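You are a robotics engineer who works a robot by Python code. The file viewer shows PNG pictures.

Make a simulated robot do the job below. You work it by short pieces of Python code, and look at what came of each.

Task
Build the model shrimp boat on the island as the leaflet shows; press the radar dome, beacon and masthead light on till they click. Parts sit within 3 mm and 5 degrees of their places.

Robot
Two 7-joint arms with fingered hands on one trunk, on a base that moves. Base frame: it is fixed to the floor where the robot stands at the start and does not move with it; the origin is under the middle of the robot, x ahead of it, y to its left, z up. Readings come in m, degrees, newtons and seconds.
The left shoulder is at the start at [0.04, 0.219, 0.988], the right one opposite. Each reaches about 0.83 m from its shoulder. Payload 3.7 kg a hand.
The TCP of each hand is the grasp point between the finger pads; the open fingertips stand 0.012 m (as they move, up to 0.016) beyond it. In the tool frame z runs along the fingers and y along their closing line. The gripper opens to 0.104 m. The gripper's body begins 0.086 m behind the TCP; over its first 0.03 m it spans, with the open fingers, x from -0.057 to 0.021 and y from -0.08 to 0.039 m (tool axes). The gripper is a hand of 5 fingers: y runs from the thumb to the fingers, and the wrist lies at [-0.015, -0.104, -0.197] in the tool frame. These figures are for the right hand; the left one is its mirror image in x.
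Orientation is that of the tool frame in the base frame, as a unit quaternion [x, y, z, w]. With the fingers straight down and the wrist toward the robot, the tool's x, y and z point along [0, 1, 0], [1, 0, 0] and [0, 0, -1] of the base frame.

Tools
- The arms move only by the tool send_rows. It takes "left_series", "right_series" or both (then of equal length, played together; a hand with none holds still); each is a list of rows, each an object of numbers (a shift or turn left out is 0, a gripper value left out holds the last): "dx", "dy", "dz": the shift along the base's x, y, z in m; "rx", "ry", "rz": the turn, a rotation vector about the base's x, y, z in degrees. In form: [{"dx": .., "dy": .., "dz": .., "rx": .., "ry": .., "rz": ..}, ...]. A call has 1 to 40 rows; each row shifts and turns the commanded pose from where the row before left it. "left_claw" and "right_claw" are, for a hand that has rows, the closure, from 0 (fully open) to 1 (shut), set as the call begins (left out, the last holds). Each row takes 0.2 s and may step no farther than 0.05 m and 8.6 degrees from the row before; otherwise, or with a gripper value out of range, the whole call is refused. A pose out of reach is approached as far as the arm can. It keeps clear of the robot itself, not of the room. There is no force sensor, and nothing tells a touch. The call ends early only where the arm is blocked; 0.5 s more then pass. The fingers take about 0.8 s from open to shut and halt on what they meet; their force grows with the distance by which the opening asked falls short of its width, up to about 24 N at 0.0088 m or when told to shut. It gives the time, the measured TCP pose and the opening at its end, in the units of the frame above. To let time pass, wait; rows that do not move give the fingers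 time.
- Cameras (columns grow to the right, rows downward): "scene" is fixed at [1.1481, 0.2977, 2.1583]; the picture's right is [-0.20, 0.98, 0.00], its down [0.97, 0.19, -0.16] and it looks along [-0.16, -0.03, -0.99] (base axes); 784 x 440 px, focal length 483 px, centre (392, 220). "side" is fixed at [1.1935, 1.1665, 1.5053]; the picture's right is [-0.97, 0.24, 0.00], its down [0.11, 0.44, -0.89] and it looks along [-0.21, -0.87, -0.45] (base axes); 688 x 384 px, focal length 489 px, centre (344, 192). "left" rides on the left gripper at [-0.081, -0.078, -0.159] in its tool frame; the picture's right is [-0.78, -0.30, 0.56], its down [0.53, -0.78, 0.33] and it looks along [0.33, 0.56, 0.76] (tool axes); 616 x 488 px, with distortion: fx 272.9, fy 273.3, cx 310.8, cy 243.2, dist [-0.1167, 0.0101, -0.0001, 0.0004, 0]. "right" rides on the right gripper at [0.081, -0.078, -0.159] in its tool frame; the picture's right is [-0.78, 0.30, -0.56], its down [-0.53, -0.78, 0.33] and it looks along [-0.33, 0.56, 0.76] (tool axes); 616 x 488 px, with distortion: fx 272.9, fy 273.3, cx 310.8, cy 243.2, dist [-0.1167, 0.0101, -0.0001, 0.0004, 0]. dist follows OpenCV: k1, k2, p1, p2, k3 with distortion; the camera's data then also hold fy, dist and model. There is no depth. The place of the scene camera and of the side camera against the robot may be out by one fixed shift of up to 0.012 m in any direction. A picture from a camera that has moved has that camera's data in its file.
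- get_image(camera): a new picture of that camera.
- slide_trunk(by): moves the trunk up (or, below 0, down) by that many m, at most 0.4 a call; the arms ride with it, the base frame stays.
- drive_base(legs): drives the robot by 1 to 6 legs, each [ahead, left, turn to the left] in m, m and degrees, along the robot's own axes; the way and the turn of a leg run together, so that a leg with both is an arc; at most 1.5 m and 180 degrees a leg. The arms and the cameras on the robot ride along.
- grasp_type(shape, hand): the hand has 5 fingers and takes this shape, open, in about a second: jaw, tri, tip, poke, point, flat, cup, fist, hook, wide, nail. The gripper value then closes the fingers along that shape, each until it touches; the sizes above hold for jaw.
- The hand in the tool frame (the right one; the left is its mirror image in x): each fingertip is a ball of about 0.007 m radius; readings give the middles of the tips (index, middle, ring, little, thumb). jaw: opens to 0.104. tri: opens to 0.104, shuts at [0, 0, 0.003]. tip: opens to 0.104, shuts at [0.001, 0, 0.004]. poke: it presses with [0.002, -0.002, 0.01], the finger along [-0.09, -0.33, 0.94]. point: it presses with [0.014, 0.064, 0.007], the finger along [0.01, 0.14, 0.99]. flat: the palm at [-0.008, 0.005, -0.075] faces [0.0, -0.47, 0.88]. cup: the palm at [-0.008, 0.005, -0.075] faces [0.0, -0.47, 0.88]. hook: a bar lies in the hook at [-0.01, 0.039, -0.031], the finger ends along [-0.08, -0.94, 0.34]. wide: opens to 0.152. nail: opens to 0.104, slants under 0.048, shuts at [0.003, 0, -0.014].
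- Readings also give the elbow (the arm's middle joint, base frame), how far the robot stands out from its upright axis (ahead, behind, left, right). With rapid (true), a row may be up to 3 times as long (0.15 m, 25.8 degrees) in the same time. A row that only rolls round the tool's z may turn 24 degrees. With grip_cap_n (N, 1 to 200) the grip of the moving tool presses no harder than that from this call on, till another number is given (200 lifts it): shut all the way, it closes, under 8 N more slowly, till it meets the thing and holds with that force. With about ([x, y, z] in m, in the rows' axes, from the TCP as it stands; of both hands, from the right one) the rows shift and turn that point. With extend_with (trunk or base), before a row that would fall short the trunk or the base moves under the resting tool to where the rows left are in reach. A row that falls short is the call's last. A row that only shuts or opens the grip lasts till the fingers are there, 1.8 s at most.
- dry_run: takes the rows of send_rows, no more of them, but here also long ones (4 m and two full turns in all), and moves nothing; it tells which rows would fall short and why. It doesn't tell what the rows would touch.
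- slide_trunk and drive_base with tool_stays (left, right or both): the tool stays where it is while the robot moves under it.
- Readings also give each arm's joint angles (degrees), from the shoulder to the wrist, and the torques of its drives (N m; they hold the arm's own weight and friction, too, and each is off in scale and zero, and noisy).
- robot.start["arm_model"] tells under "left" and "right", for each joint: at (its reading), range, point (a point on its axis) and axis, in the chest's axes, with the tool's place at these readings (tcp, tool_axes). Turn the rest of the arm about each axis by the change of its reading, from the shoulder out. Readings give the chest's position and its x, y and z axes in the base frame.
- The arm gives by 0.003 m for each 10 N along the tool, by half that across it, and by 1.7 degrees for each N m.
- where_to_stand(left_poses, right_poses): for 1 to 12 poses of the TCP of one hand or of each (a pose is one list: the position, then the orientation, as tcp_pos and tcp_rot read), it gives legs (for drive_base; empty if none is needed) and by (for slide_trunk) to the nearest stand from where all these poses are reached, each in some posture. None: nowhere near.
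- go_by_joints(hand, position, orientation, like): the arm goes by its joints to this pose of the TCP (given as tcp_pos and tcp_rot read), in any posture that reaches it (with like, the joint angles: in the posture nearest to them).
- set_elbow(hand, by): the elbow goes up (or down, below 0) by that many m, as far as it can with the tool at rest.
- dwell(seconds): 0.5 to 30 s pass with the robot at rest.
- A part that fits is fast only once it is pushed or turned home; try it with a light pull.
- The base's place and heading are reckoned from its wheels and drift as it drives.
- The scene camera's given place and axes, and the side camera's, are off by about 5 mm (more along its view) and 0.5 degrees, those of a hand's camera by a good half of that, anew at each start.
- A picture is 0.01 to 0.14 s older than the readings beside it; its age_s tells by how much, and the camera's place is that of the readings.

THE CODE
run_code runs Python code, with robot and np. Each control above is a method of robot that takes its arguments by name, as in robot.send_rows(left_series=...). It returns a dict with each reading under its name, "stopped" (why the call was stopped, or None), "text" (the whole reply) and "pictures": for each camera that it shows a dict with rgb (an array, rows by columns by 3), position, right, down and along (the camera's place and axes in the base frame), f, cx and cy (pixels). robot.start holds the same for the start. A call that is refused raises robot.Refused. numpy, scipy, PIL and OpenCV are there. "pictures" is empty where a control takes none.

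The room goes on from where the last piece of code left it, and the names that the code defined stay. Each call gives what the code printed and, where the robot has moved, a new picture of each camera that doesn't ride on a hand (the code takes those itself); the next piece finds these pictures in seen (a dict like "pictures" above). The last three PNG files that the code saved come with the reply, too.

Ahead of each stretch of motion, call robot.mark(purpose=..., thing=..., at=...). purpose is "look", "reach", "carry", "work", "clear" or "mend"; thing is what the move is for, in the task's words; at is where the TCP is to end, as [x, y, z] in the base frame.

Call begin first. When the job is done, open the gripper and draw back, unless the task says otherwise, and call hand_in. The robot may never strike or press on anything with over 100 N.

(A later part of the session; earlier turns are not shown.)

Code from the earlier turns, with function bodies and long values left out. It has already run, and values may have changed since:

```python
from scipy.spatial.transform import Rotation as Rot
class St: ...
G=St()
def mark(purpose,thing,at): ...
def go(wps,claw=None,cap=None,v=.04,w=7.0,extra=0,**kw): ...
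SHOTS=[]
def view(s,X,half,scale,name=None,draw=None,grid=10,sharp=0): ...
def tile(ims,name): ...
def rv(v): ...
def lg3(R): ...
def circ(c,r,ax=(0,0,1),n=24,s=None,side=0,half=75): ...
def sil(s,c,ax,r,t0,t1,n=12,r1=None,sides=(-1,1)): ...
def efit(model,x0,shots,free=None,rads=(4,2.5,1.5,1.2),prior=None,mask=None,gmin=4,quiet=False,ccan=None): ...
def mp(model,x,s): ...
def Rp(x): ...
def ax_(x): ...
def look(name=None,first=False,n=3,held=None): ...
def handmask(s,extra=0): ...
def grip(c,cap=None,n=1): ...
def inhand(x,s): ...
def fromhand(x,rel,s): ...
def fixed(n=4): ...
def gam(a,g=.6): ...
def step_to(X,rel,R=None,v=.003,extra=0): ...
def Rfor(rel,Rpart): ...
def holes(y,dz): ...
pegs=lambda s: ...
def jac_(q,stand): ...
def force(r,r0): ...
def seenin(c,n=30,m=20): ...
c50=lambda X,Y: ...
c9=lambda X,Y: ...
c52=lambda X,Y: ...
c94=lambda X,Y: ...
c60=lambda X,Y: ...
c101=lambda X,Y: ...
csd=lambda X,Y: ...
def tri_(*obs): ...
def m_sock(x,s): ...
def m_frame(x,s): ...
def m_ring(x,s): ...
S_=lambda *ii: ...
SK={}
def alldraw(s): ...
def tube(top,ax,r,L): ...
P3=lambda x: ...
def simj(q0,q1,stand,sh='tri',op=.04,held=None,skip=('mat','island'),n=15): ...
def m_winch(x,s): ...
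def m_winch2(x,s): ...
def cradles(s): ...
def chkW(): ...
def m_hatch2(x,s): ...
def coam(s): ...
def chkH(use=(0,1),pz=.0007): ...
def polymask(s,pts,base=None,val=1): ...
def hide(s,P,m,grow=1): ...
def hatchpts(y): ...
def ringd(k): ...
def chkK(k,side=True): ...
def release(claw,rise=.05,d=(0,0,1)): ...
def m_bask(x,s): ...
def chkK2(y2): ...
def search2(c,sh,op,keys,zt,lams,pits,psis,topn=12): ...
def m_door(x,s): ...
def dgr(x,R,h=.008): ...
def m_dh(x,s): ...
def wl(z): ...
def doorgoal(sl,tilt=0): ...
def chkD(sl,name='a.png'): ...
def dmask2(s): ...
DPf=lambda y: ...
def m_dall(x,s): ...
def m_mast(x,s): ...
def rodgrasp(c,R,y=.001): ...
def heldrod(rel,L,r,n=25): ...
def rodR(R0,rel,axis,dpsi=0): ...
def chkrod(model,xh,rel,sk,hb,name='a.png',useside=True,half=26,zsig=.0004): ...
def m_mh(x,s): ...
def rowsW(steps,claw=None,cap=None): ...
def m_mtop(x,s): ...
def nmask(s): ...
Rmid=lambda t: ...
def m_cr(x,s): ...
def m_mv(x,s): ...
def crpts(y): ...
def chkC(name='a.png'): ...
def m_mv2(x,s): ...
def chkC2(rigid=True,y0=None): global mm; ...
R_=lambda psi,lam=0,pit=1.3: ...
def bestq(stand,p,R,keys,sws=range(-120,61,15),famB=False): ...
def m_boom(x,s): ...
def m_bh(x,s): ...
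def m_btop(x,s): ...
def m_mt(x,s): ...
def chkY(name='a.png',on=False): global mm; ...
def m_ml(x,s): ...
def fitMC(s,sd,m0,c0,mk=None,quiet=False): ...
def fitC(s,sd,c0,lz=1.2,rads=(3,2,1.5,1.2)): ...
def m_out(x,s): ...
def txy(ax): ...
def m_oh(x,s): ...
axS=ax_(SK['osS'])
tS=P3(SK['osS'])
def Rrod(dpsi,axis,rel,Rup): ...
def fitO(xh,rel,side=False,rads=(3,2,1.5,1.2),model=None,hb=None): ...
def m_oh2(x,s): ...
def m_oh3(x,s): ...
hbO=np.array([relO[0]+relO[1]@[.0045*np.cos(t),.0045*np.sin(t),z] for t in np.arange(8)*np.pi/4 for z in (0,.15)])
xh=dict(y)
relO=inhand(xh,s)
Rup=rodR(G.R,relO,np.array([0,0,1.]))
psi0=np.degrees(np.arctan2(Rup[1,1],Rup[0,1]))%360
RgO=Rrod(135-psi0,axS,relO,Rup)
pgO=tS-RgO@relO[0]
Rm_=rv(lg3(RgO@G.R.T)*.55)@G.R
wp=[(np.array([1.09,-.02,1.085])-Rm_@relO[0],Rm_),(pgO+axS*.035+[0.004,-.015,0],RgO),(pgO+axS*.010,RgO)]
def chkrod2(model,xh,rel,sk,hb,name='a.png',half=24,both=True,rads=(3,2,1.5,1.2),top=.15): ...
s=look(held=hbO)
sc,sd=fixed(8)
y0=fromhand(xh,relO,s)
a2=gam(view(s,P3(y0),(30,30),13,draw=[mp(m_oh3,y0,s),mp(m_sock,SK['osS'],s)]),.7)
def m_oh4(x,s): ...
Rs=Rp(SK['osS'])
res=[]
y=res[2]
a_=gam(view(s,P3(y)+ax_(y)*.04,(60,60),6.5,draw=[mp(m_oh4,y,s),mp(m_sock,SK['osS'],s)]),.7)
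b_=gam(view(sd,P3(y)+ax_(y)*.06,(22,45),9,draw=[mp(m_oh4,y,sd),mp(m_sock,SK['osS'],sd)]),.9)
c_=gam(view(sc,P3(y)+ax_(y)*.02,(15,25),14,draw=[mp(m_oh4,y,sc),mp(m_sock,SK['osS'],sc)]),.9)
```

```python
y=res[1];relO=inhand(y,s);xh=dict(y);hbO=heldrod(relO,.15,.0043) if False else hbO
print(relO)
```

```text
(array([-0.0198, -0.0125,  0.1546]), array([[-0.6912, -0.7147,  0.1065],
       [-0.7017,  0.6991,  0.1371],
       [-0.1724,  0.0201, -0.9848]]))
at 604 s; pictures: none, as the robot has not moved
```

```python
def rodfit(xh,rel,sk,hb,model,name='a.png',use=('h','sd','sc'),rads=(2,1.5,1.2,1.2),prior=None,z1=.04):
    s=look(held=hb);sc,sd=fixed(8);y0=fromhand(xh,rel,s);y0['yaw']=0
    shs=[q for k,q in (('h',s),('sd',sd),('sc',sc)) if k in use]
    y=efit(model,y0,shs,['a','b','z','tx','ty'],rads=rads,prior=prior or dict(a=.004,b=.004,z=.002,tx=.05,ty=.05))
    RP_=np.array([P3(y)+Rp(y)@[(xh['r']+.0003)*np.cos(t),(xh['r']+.0003)*np.sin(t),z] for t in np.arange(8)*np.pi/4 for z in (0,.15)])
    f=efit(m_sock,SK[sk],[s],['a','b'],rads=(1.5,1.2),mask={s['id']:hide(s,RP_,handmask(s))},prior=dict(a=.001,b=.001))
    Rs=Rp(SK[sk]);print('in hand',np.round(inhand(y,s)[0]*1e3,1),'was',np.round(rel[0]*1e3,1))
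    for nm,k in (('rigid',y0),('fit  ',y)): print(nm,'foot vs socket: map',np.round(Rs.T@(P3(k)-P3(SK[sk]))*1e3,2),'seen',np.round(Rs.T@(P3(k)-P3(f))*1e3,2),'tilt',np.round(np.degrees(Rs.T@ax_(k))[:2],2))
    c=P3(SK[sk]);A=ax_(SK[sk])
    a_=gam(view(s,c,(26,26),15,draw=[mp(model,y,s),mp(m_sock,SK[sk],s)]),.7)
    b_=gam(view(sd,c+A*z1,(16,33),12,draw=[mp(model,y,sd),mp(m_sock,SK[sk],sd)]),.9)
    c_=gam(view(sc,c+A*.015,(14,26),15,draw=[mp(model,y,sc),mp(m_sock,SK[sk],sc)]),.9)
    tile([a_,b_,c_],name);return y,s,sd,sc
Rn=rodR(G.R,relO,axS)
tgt=P3(SK['osS'])+axS*.003+Rs@np.array([.0002,.0003,0])
pn=tgt-Rn@relO[0];print(pn-G.p, np.degrees(Rot.from_matrix(Rn@G.R.T).as_rotvec()))
mark('carry','outrigger',pn-axS*.024)
r=go([(pn,Rn)],v=.003,w=.4)
y,s,sd,sc=rodfit(xh,relO,'osS',hbO,m_oh4)
```

```text
[-0.0014 -0.0038 -0.0058] [ 0.3713  0.7431 -0.15  ]
t 605.6 stop None tcp [1.084  0.1343 1.1891] [130.63  23.25  22.85] err [ 1.3 -0.2  0.9] w 0.0002 J [117.2, 14.9, 84.6, 109.2, -48.6, -62.7, -112.0] sw -68 d 0.386 leaf 0.634 stand [ 1.822 -0.096 92.44   1.225]
shot 254 {'g': 209, 'd': 14} med 0.14 sd [0.09 0.12 0.12] TCP [1.0827 0.1341 1.1893] [130.52  23.26  22.79] vs cmd [ 0.03 -0.43  1.05] [-0.34  0.17  0.14]
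fit n [77, 72, 23] med 0.20 a=1019.8(0.5) b=141.5(0.1) z=1046.1(0.6) tx=-0.38°(0.10) ty=22.16°(0.22)
fit n [27] med 0.21 a=1019.2(0.5) b=143.1(0.1)
in hand [-19.7 -12.6 154.8] was [-19.8 -12.5 154.6]
rigid foot vs socket: map [-0.64 -1.12  3.95] seen [-0.72 -1.48  3.91] tilt [0.17 0.37]
fit   foot vs socket: map [-0.66 -1.28  3.71] seen [-0.75 -1.63  3.68] tilt [0.16 0.37]
crop 254 u=X/15+383.5 v=Y/15+296.5 (780, 780)
crop side* u=X/12+370.5 v=Y/12+179.5 (384, 792)
crop scene* u=X/15+460.5 v=Y/15+187.5 (420, 780)
at 606 s; pictures: scene, side, a.png
```

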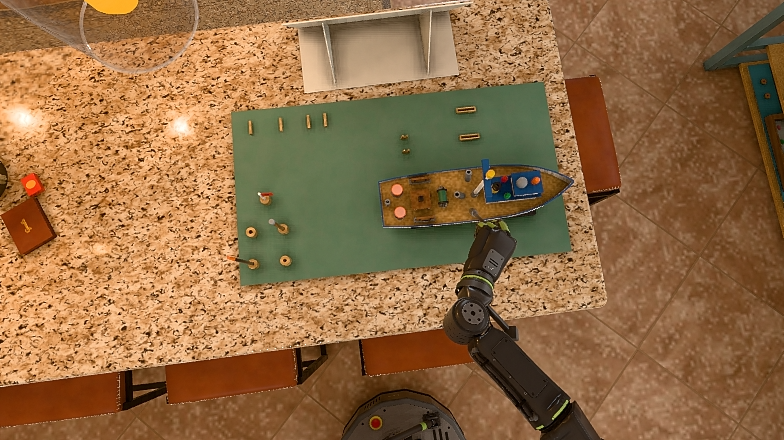

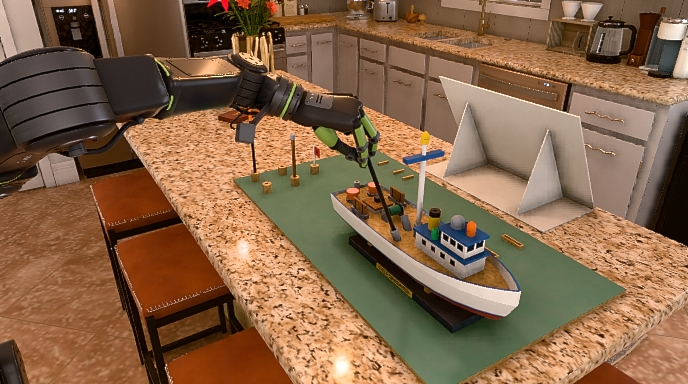

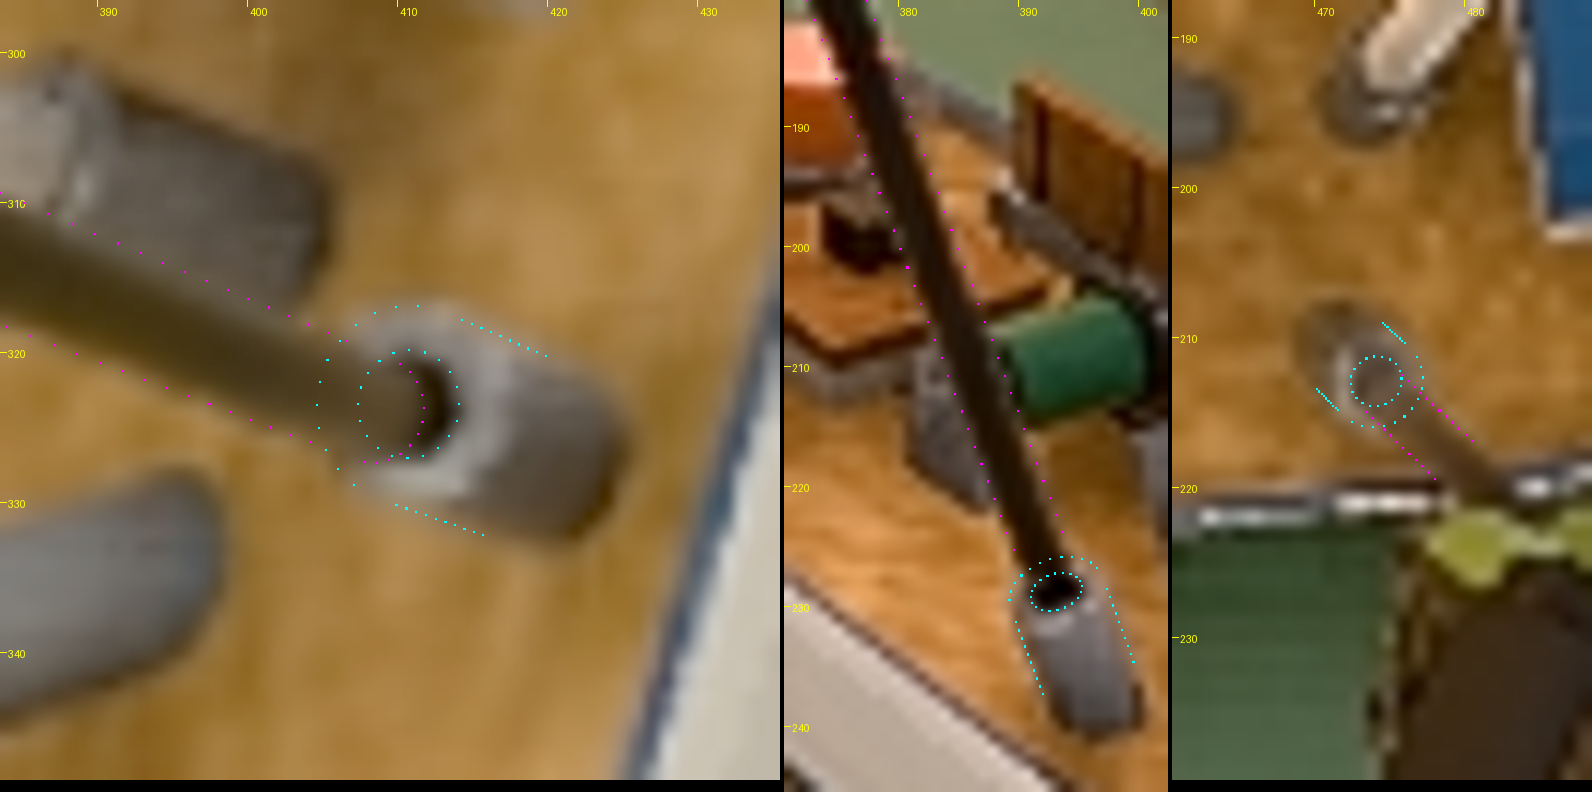

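```python
relO=inhand(y,s);xh=dict(y)
d=Rs@np.array([.0006,.00125,-.0022])
r=rowsW([d*.5,d*.5])
y,s,sd,sc=rodfit(xh,relO,'osS',hbO,m_oh4)
```

```text
t 606.2 stop None tcp [1.0844 0.1348 1.187 ] [130.64  23.25  22.85] err [ 2.  -0.6 -0. ] w 0.0002 J [116.9, 14.8, 84.9, 109.4, -48.2, -62.6, -112.1] sw -68 d 0.386 leaf 0.634 stand [ 1.822 -0.096 92.444  1.225]
shot 255 {'g': 218, 'd': 13} med 0.13 sd [0.09 0.11 0.12] TCP [1.0833 0.1352 1.1871] [130.56  23.25  22.78] vs cmd [ 0.81 -0.15  0.05] [-0.01 -0.01  0.03]
fit n [79, 72, 24] med 0.23 a=1020.8(0.6) b=142.8(0.1) z=1043.5(0.7) tx=-0.25°(0.10) ty=21.92°(0.25)
fit n [23] med 0.12 a=1019.2(0.7) b=143.2(0.1)
in hand [-20.3 -12.8 154.9] was [-19.7 -12.6 154.8]
rigid foot vs socket: map [ 0.69 -0.23  1.86] seen [ 0.6  -0.65  1.82] tilt [0.15 0.39]
fit   foot vs socket: map [1.19 0.01 1.65] seen [ 1.1  -0.4   1.62] tilt [-0.08  0.24]
crop 255 u=X/15+381.5 v=Y/15+296.5 (780, 780)
crop side* u=X/12+370.5 v=Y/12+179.5 (384, 792)
crop scene* u=X/15+460.5 v=Y/15+187.5 (420, 780)
at 606 s; pictures: scene, side, a.png
```

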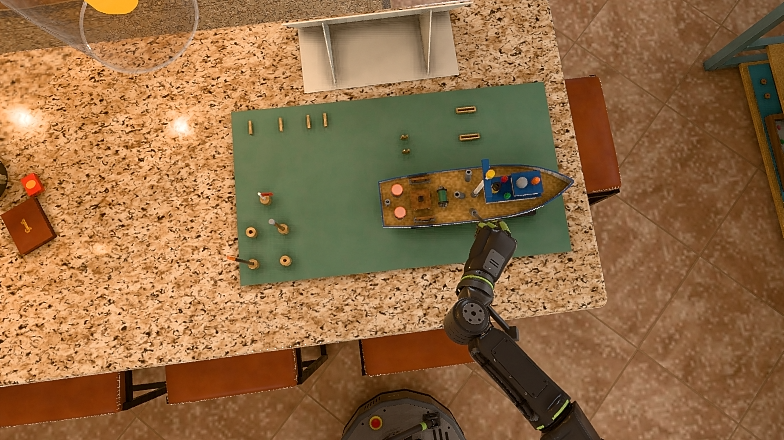

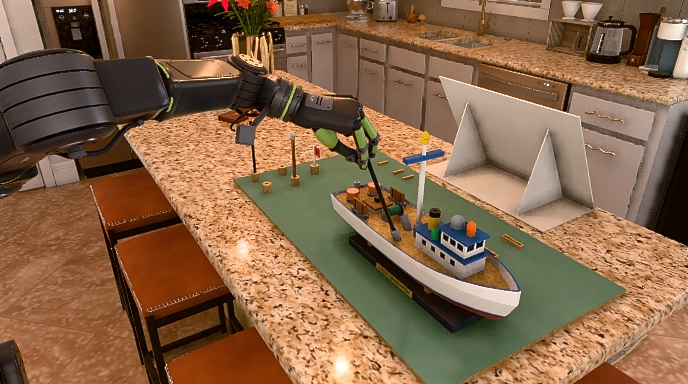

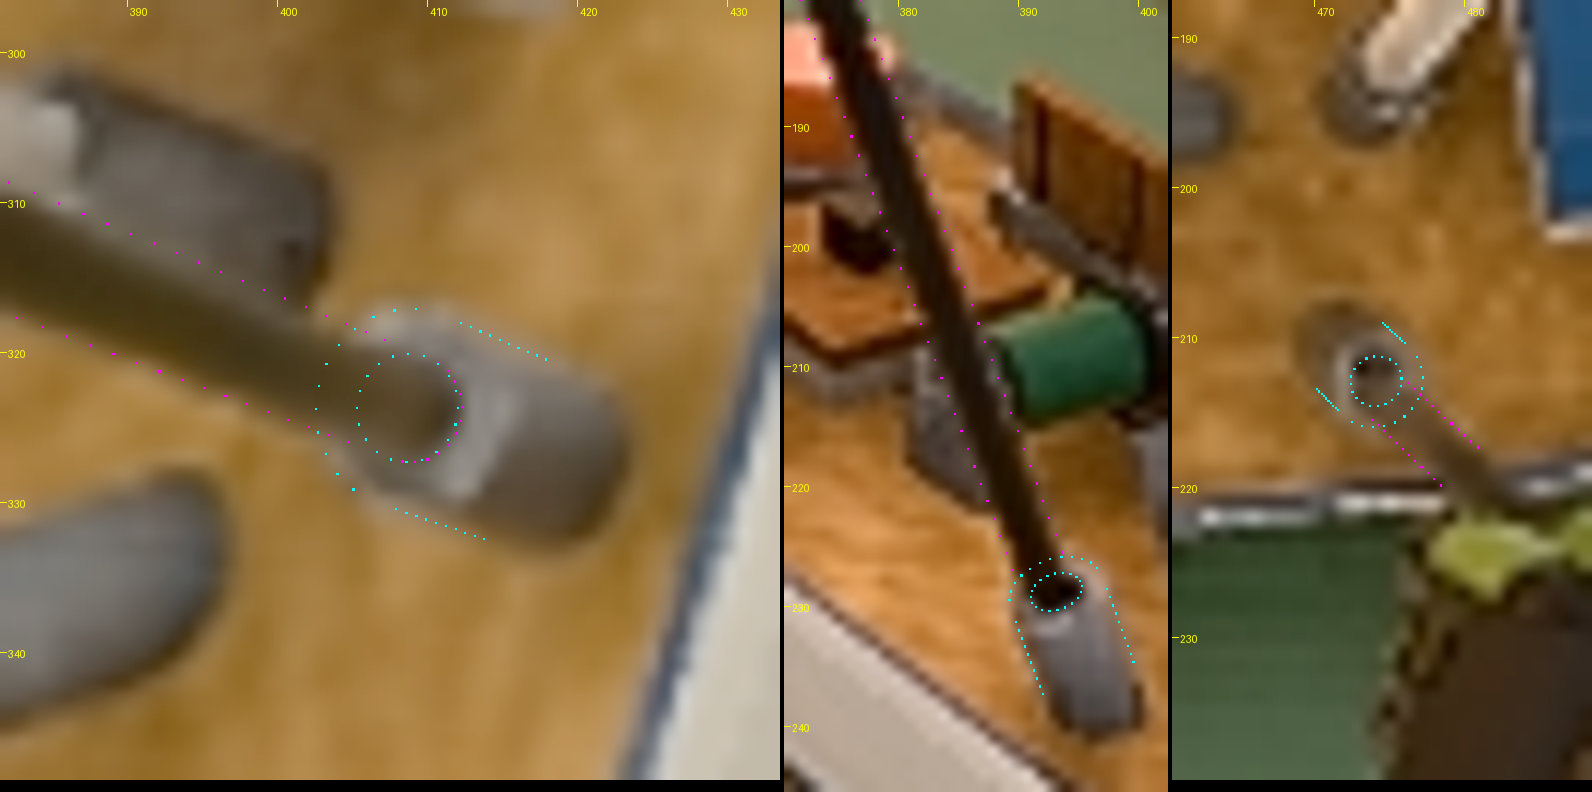

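```python
r0=G.last
d=Rs@np.array([-.0005,.00035,-.0004])
r=rowsW([d]+[-axS*.001]*5);print(force(r,r0))
def m_oh5(x,s):
    ax=ax_(x);c=P3(x)
    if 'dist' in s: return sil(s,c,ax,x['r'],T0+.006,.115,34)
    if s['id'].startswith('side'): return sil(s,c,ax,x['r'],T0+.006,.135,36)
    return sil(s,c,ax,x['r'],T0+.008,.055,12)
T0=.004
y,s,sd,sc=rodfit(xh,relO,'osS',hbO,m_oh5,prior=dict(a=.004,b=.004,z=.0003,tx=.05,ty=.05))
```

```text
t 607.7 stop None tcp [1.0816 0.1358 1.1805] [130.63  23.2   22.95] err [ 0.8  0.3 -1.7] w 0.0002 J [116.2, 15.3, 85.6, 108.9, -47.3, -62.4, -112.3] sw -68 d 0.388 leaf 0.630 stand [ 1.822 -0.096 92.443  1.225]
(array([-2.6,  0.1, -1.2]), np.float64(-0.8))
shot 256 {'g': 190, 'd': 13} med 0.16 sd [0.11 0.14 0.13] TCP [1.0803 0.1364 1.1817] [130.54  23.25  22.84] vs cmd [-0.46  0.86 -0.51] [ 0.04  0.04 -0.02]
fit n [66, 72, 24] med 0.23 a=1017.9(0.4) b=143.3(0.2) z=1038.6(0.3) tx=-0.53°(0.12) ty=21.93°(0.25)
fit n [21] med 0.16 a=1018.8(0.9) b=143.2(0.1)
in hand [-19.7 -13.4 154.5] was [-19.7 -12.6 154.8]
rigid foot vs socket: map [-0.14  1.11 -4.18] seen [ 0.08  0.63 -4.09] tilt [0.19 0.34]
fit   foot vs socket: map [ 0.39  0.51 -3.97] seen [ 0.61  0.04 -3.88] tilt [-0.07  0.52]
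crop 256 u=X/15+379.5 v=Y/15+297.5 (780, 780)
crop side* u=X/12+370.5 v=Y/12+179.5 (384, 792)
crop scene* u=X/15+460.5 v=Y/15+187.5 (420, 780)
at 608 s; pictures: scene, side, a.png
```

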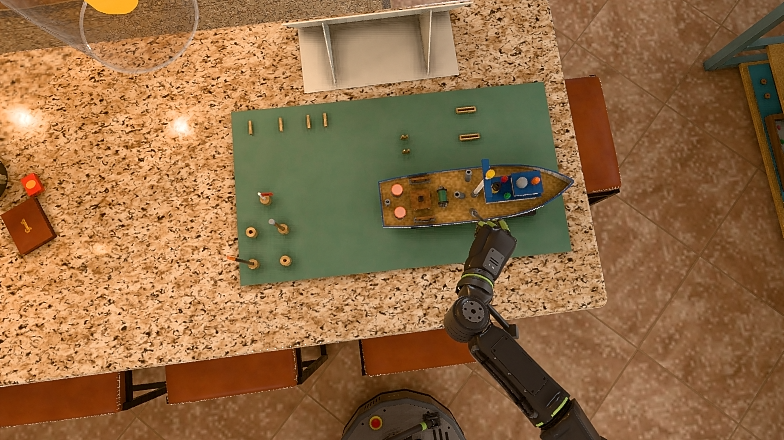

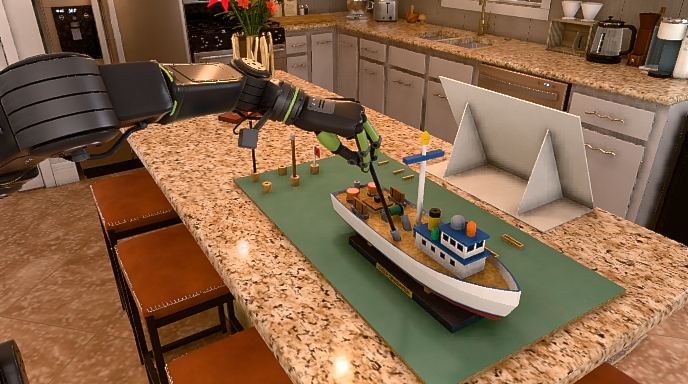

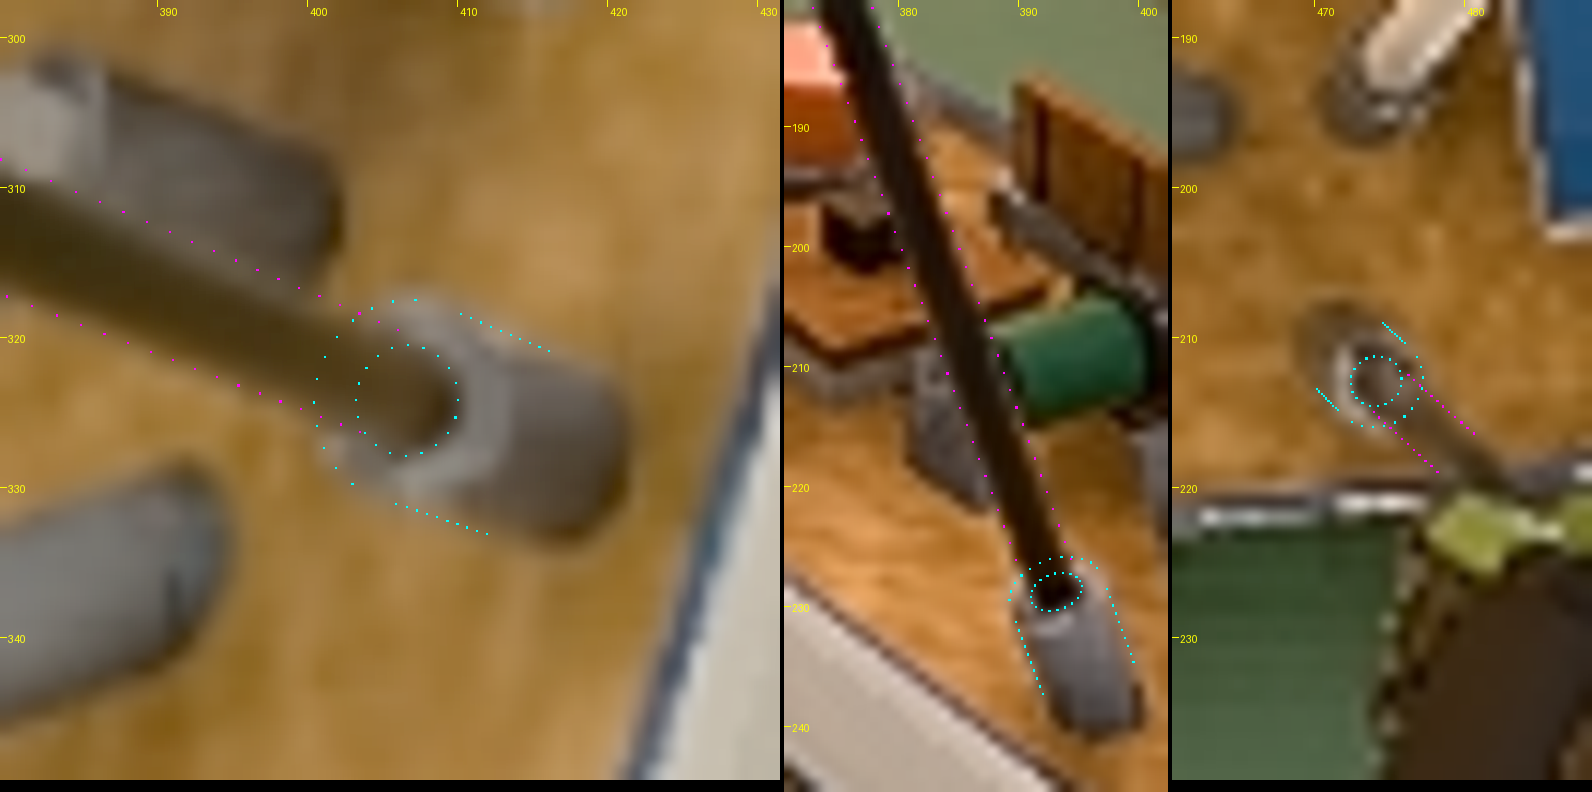

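```python
ims=[]
for k in (255,256):
    q=SHOTS[k];yy=fromhand(xh,relO,q)
    ims.append(gam(view(q,P3(yy)+ax_(yy)*.19,(45,45),8,draw=[mp(m_oh3,yy,q)]),.6))
tile(ims,'a.png')
tile([gam(view(sd,P3(y)+ax_(y)*.17,(35,35),11),.7)],'b.png')
```

```text
crop 255 u=X/8+234.5 v=Y/8+225.5 (720, 720)
crop 256 u=X/8+234.5 v=Y/8+225.5 (720, 720)
crop side* u=X/11+331.5 v=Y/11+122.5 (770, 770)
at 608 s; pictures: a.png, b.png
```

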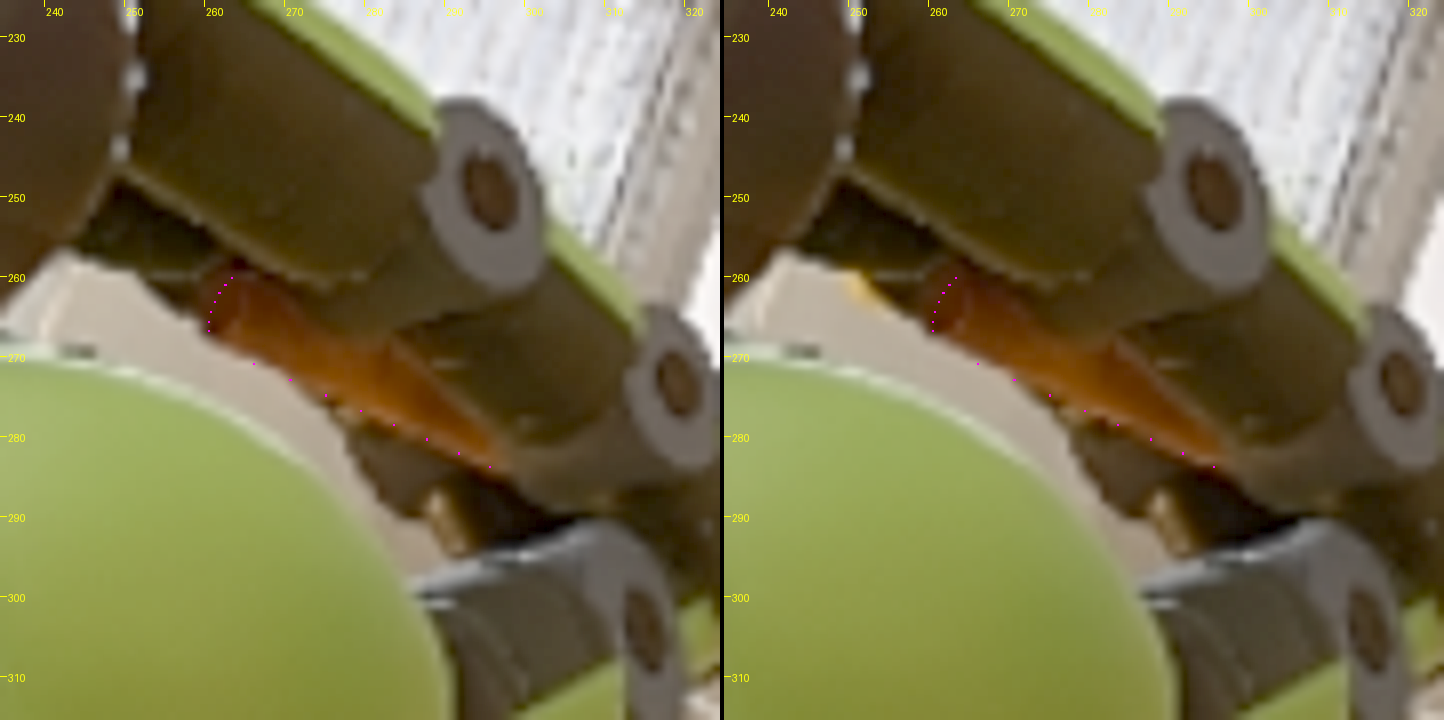

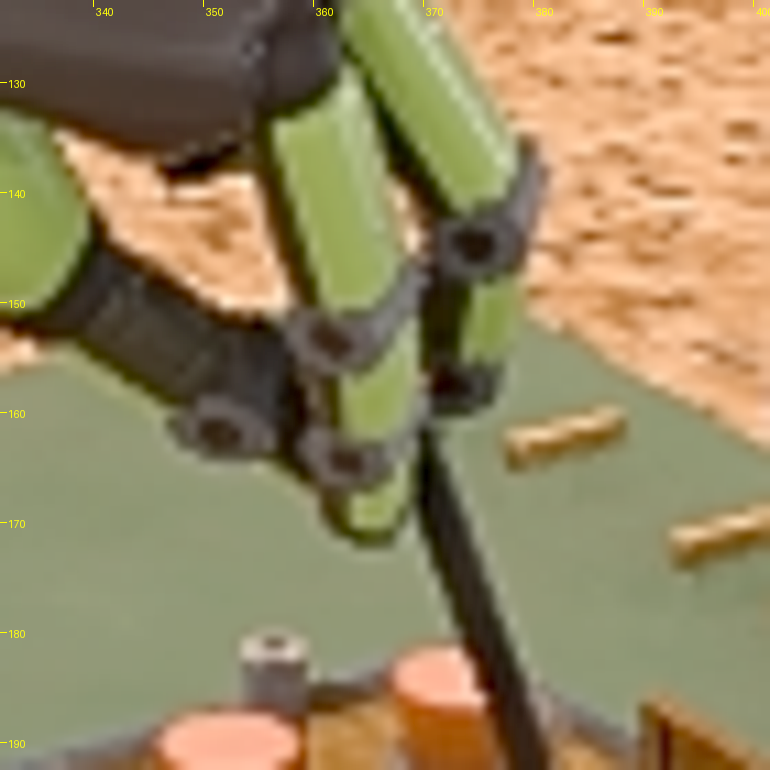

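```python
r0=G.last
mark('work','outrigger',G.p-axS*.018)
r=rowsW([-axS*.002+np.array([0,-.0003,0])]*2+[-axS*.002]*5+[-axS*.001]*2);print(force(r,r0))
T0=.02
y,s,sd,sc=rodfit(xh,relO,'osS',hbO,m_oh5,prior=dict(a=.004,b=.004,z=.0003,tx=.05,ty=.05))
def topview(ks,name='b.png'):
    ims=[]
    for k in ks:
        q=SHOTS[k];yy=fromhand(xh,relO,q)
        ims.append(gam(view(q,P3(yy)+ax_(yy)*.19,(40,30),9,draw=[mp(m_oh3,yy,q)]),.6))
    tile(ims,name)
topview((256,s['id']))
```

```text
t 609.8 stop None tcp [1.075  0.1346 1.1655] [130.59  23.31  23.  ] err [ 0.7 -1.1 -1.4] w 0.0002 J [114.6, 16.9, 87.3, 108.4, -44.8, -62.6, -113.6] sw -69 d 0.390 leaf 0.621 stand [ 1.822 -0.095 92.443  1.225]
(array([ 4.3, -0.7,  2.1]), np.float64(1.1))
shot 257 {'g': 196, 'd': 15} med 0.17 sd [0.15 0.16 0.15] TCP [1.0743 0.1354 1.1664] [130.53  23.27  22.8 ] vs cmd [-0.06 -0.38 -0.46] [-0.04 -0.01 -0.01]
fit n [64, 72, 24] med 0.22 a=1012.1(0.5) b=143.3(0.2) z=1023.3(0.3) tx=-0.12°(0.16) ty=21.77°(0.29)
fit n [24] med 0.28 a=1019.1(0.7) b=142.9(0.1)
in hand [-20.5 -12.7 154.4] was [-19.7 -12.6 154.8]
rigid foot vs socket: map [  0.01   0.03 -20.64] seen [  0.01  -0.12 -20.64] tilt [0.18 0.37]
fit   foot vs socket: map [  0.69   0.52 -20.37] seen [  0.7    0.36 -20.36] tilt [-0.23  0.11]
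crop 257 u=X/15+373.5 v=Y/15+293.5 (780, 780)
crop side* u=X/12+370.5 v=Y/12+179.5 (384, 792)
crop scene* u=X/15+460.5 v=Y/15+187.5 (420, 780)
crop 256 u=X/9+239.5 v=Y/9+240.5 (720, 540)
crop 257 u=X/9+239.5 v=Y/9+240.5 (720, 540)
at 610 s; pictures: scene, side, a.png, b.png
```

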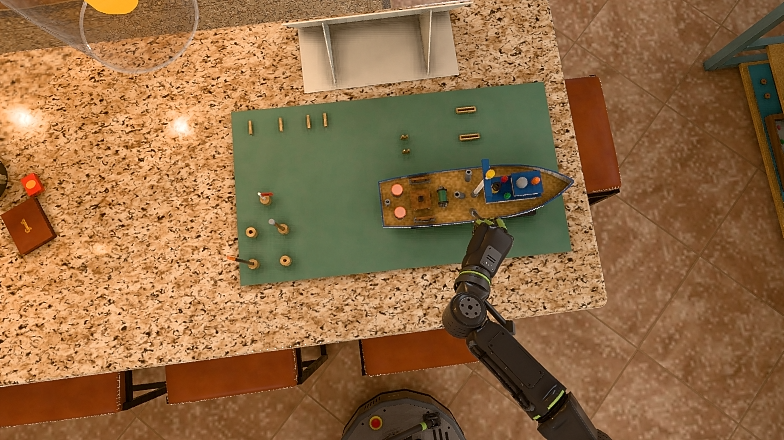

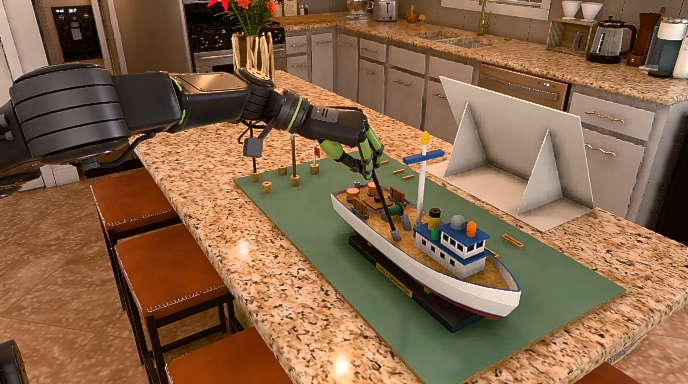

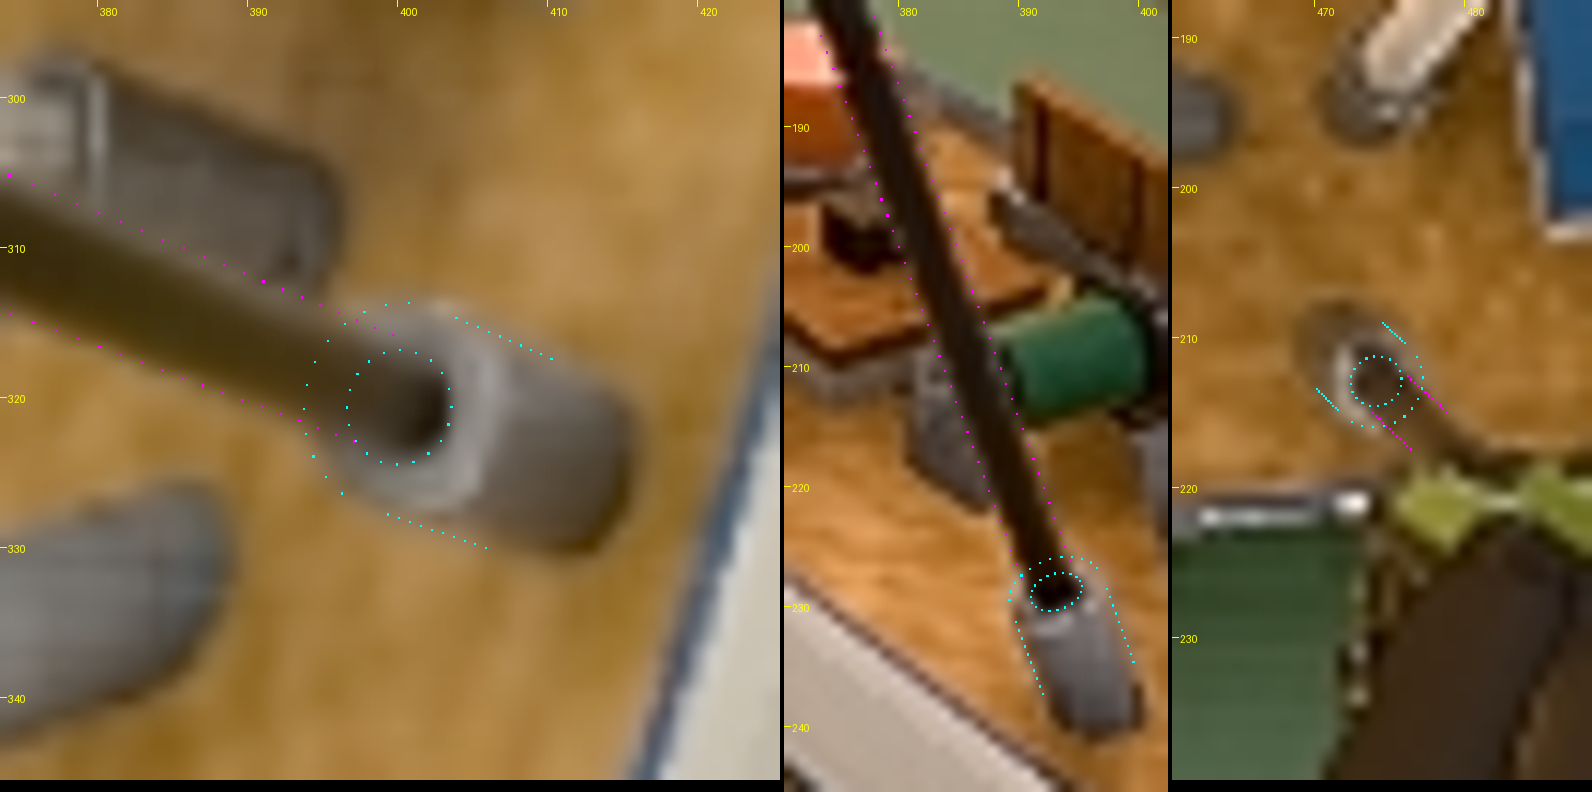

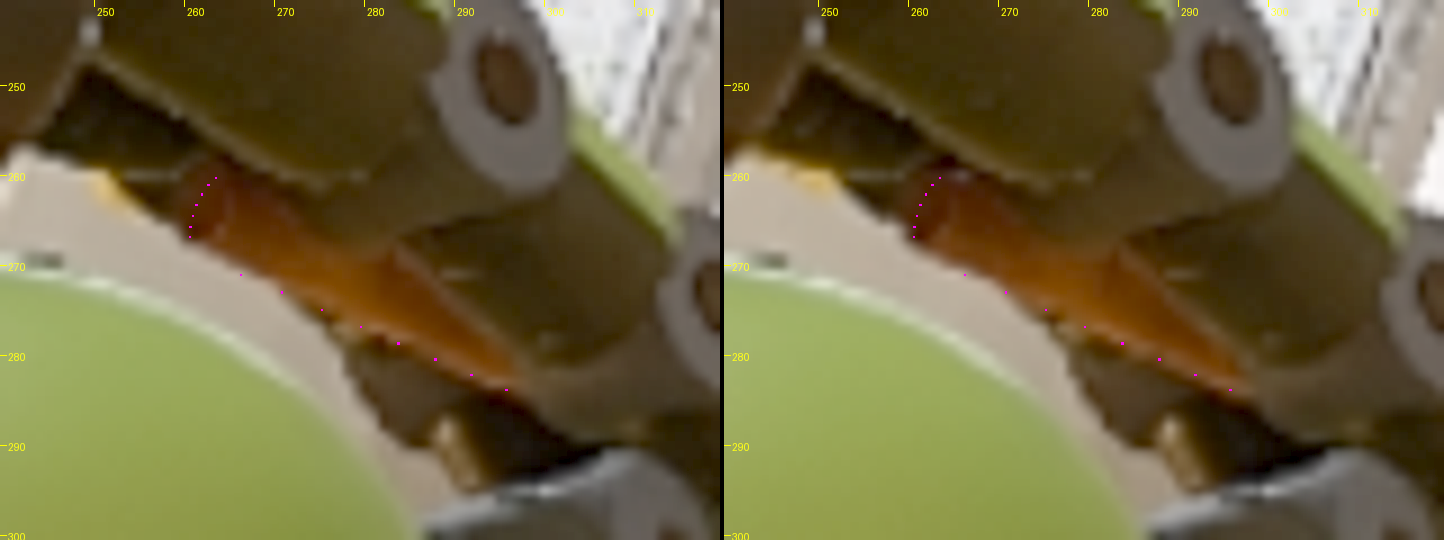

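```python
r0=G.last
r=rowsW([-axS*.001]*3);print(force(r,r0))
y,s,sd,sc=rodfit(xh,relO,'osS',hbO,m_oh5,prior=dict(a=.004,b=.004,z=.0003,tx=.05,ty=.05))
topview((257,s['id']))
```

```text
t 610.7 stop None tcp [1.0746 0.135  1.1633] [130.63  23.25  22.85] err [ 1.5 -0.4 -0.4] w 0.0002 J [114.3, 17.1, 87.6, 108.4, -44.3, -62.6, -113.8] sw -69 d 0.390 leaf 0.620 stand [ 1.822 -0.095 92.439  1.225]
(array([-4.9,  0.6, -2.2]), np.float64(-1.1))
shot 258 {'g': 223, 'd': 16} med 0.09 sd [0.13 0.14 0.14] TCP [1.0738 0.1359 1.164 ] [130.52  23.25  22.84] vs cmd [0.69 0.52 0.39] [ 0.04  0.01 -0.01]
fit n [64, 72, 24] med 0.23 a=1011.0(0.5) b=143.3(0.2) z=1020.9(0.3) tx=-0.49°(0.13) ty=21.90°(0.30)
fit n [22] med 0.13 a=1019.1(0.7) b=142.9(0.1)
in hand [-19.8 -12.8 154.7] was [-19.7 -12.6 154.8]
rigid foot vs socket: map [  0.46   0.67 -23.01] seen [  0.4    0.51 -23.04] tilt [0.19 0.33]
fit   foot vs socket: map [  0.6    0.57 -22.96] seen [  0.54   0.41 -22.98] tilt [-0.1   0.48]
crop 258 u=X/15+371.5 v=Y/15+293.5 (780, 780)
crop side* u=X/12+370.5 v=Y/12+179.5 (384, 792)
crop scene* u=X/15+460.5 v=Y/15+187.5 (420, 780)
crop 257 u=X/9+239.5 v=Y/9+240.5 (720, 540)
crop 258 u=X/9+239.5 v=Y/9+240.5 (720, 540)
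at 611 s; pictures: scene, side, a.png, b.png
```

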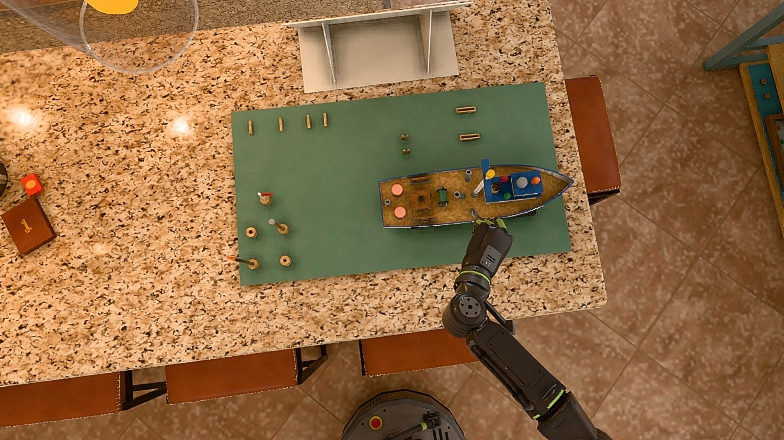

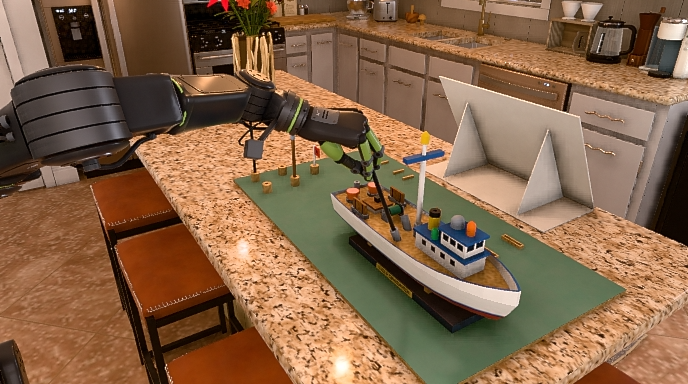

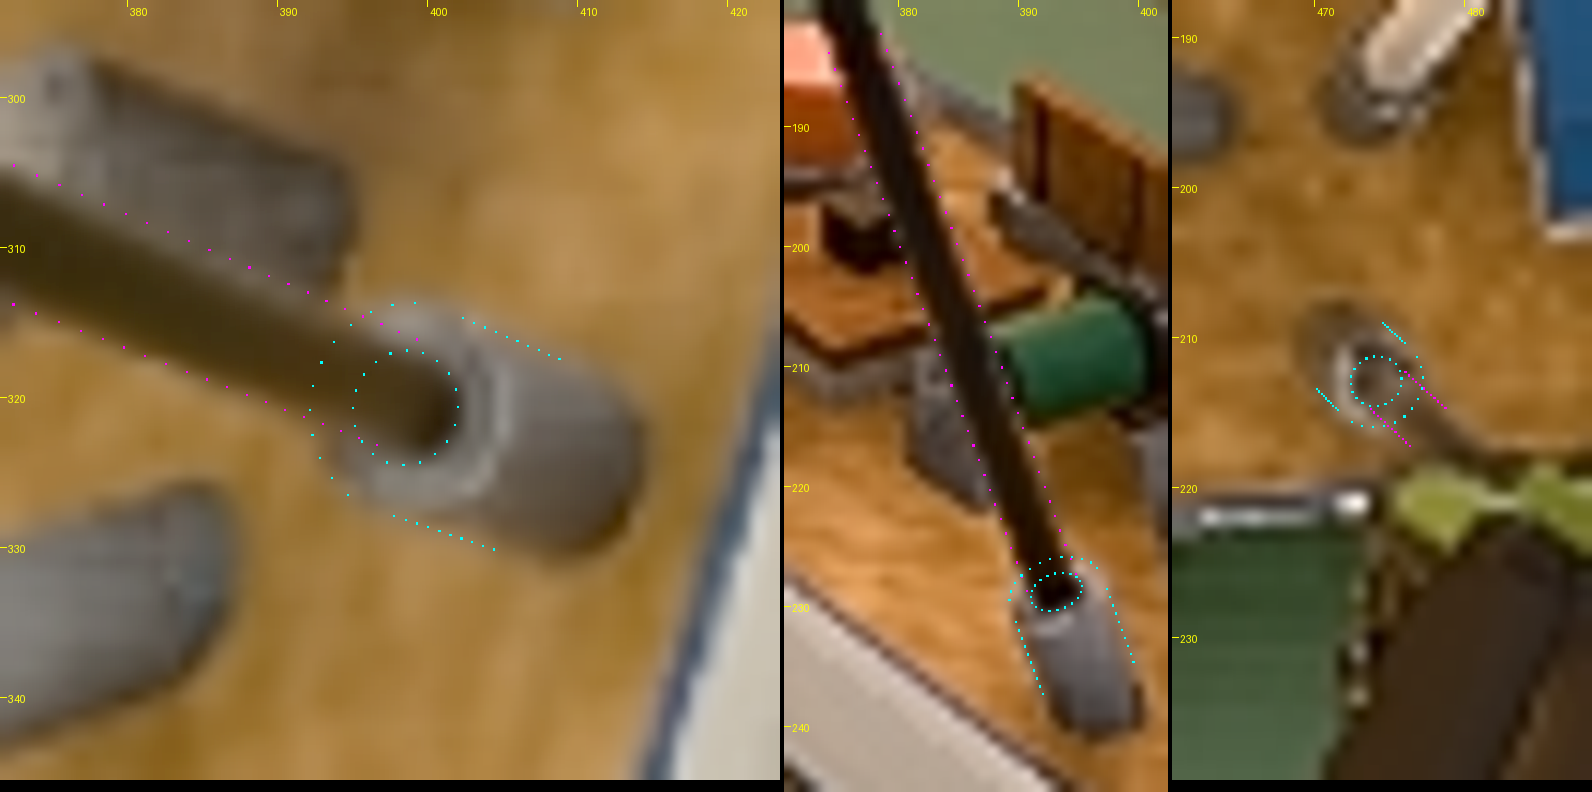

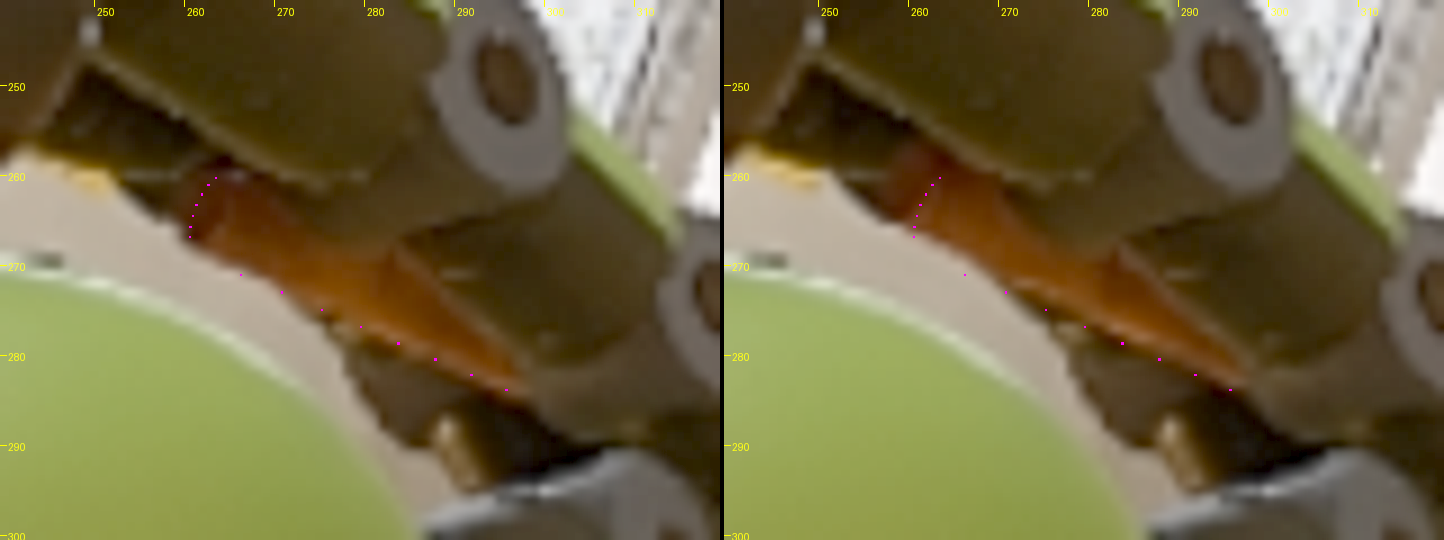

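```python
mark('clear','outrigger',G.p+axS*.07)
r=grip(.5,200,n=2)
y,s,sd,sc=rodfit(xh,relO,'osS',hbO,m_oh5,prior=dict(a=.004,b=.004,z=.0003,tx=.05,ty=.05))
topview((258,s['id']))
```

```text
t 612.1 stop None tcp [1.0746 0.1351 1.1633] [130.63  23.25  22.85] err [ 0.7 -0.8 -0.7] w 0.0524 J [114.3, 17.1, 87.6, 108.4, -44.3, -62.6, -113.8] sw -69 d 0.390 leaf 0.620 stand [ 1.822 -0.095 92.431  1.225]
tips [[-0.0087, 0.0333, 0.0044], [0.0081, 0.0328, 0.0047], [0.0257, -0.0069, -0.0556], [0.0358, -0.0077, -0.0616], [0.0001, -0.0332, 0.0031]]
shot 259 {'g': 285, 'd': 23} med 0.12 sd [0.13 0.13 0.12] TCP [1.0737 0.1359 1.1639] [130.53  23.27  22.82] vs cmd [-0.13 -0.06 -0.14] [-0.03 -0.01  0.01]
fit n [65, 58, 24] med 0.22 a=1012.7(0.6) b=143.6(0.2) z=1020.7(0.3) tx=0.61°(0.14) ty=21.52°(0.40)
fit n [24] med 0.20 a=1019.6(0.6) b=143.1(0.1)
in hand [-21.1 -13.5 153.8] was [-19.7 -12.6 154.8]
rigid foot vs socket: map [  0.42   0.54 -23.2 ] seen [ -0.06   0.21 -23.39] tilt [0.19 0.36]
fit   foot vs socket: map [  2.17   0.87 -22.49] seen [  1.7    0.55 -22.68] tilt [-0.48 -0.6 ]
crop 259 u=X/15+371.5 v=Y/15+293.5 (780, 780)
crop side* u=X/12+370.5 v=Y/12+179.5 (384, 792)
crop scene* u=X/15+460.5 v=Y/15+187.5 (420, 780)
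crop 258 u=X/9+239.5 v=Y/9+240.5 (720, 540)
crop 259 u=X/9+239.5 v=Y/9+240.5 (720, 540)
at 612 s; pictures: scene, side, a.png, b.png
```

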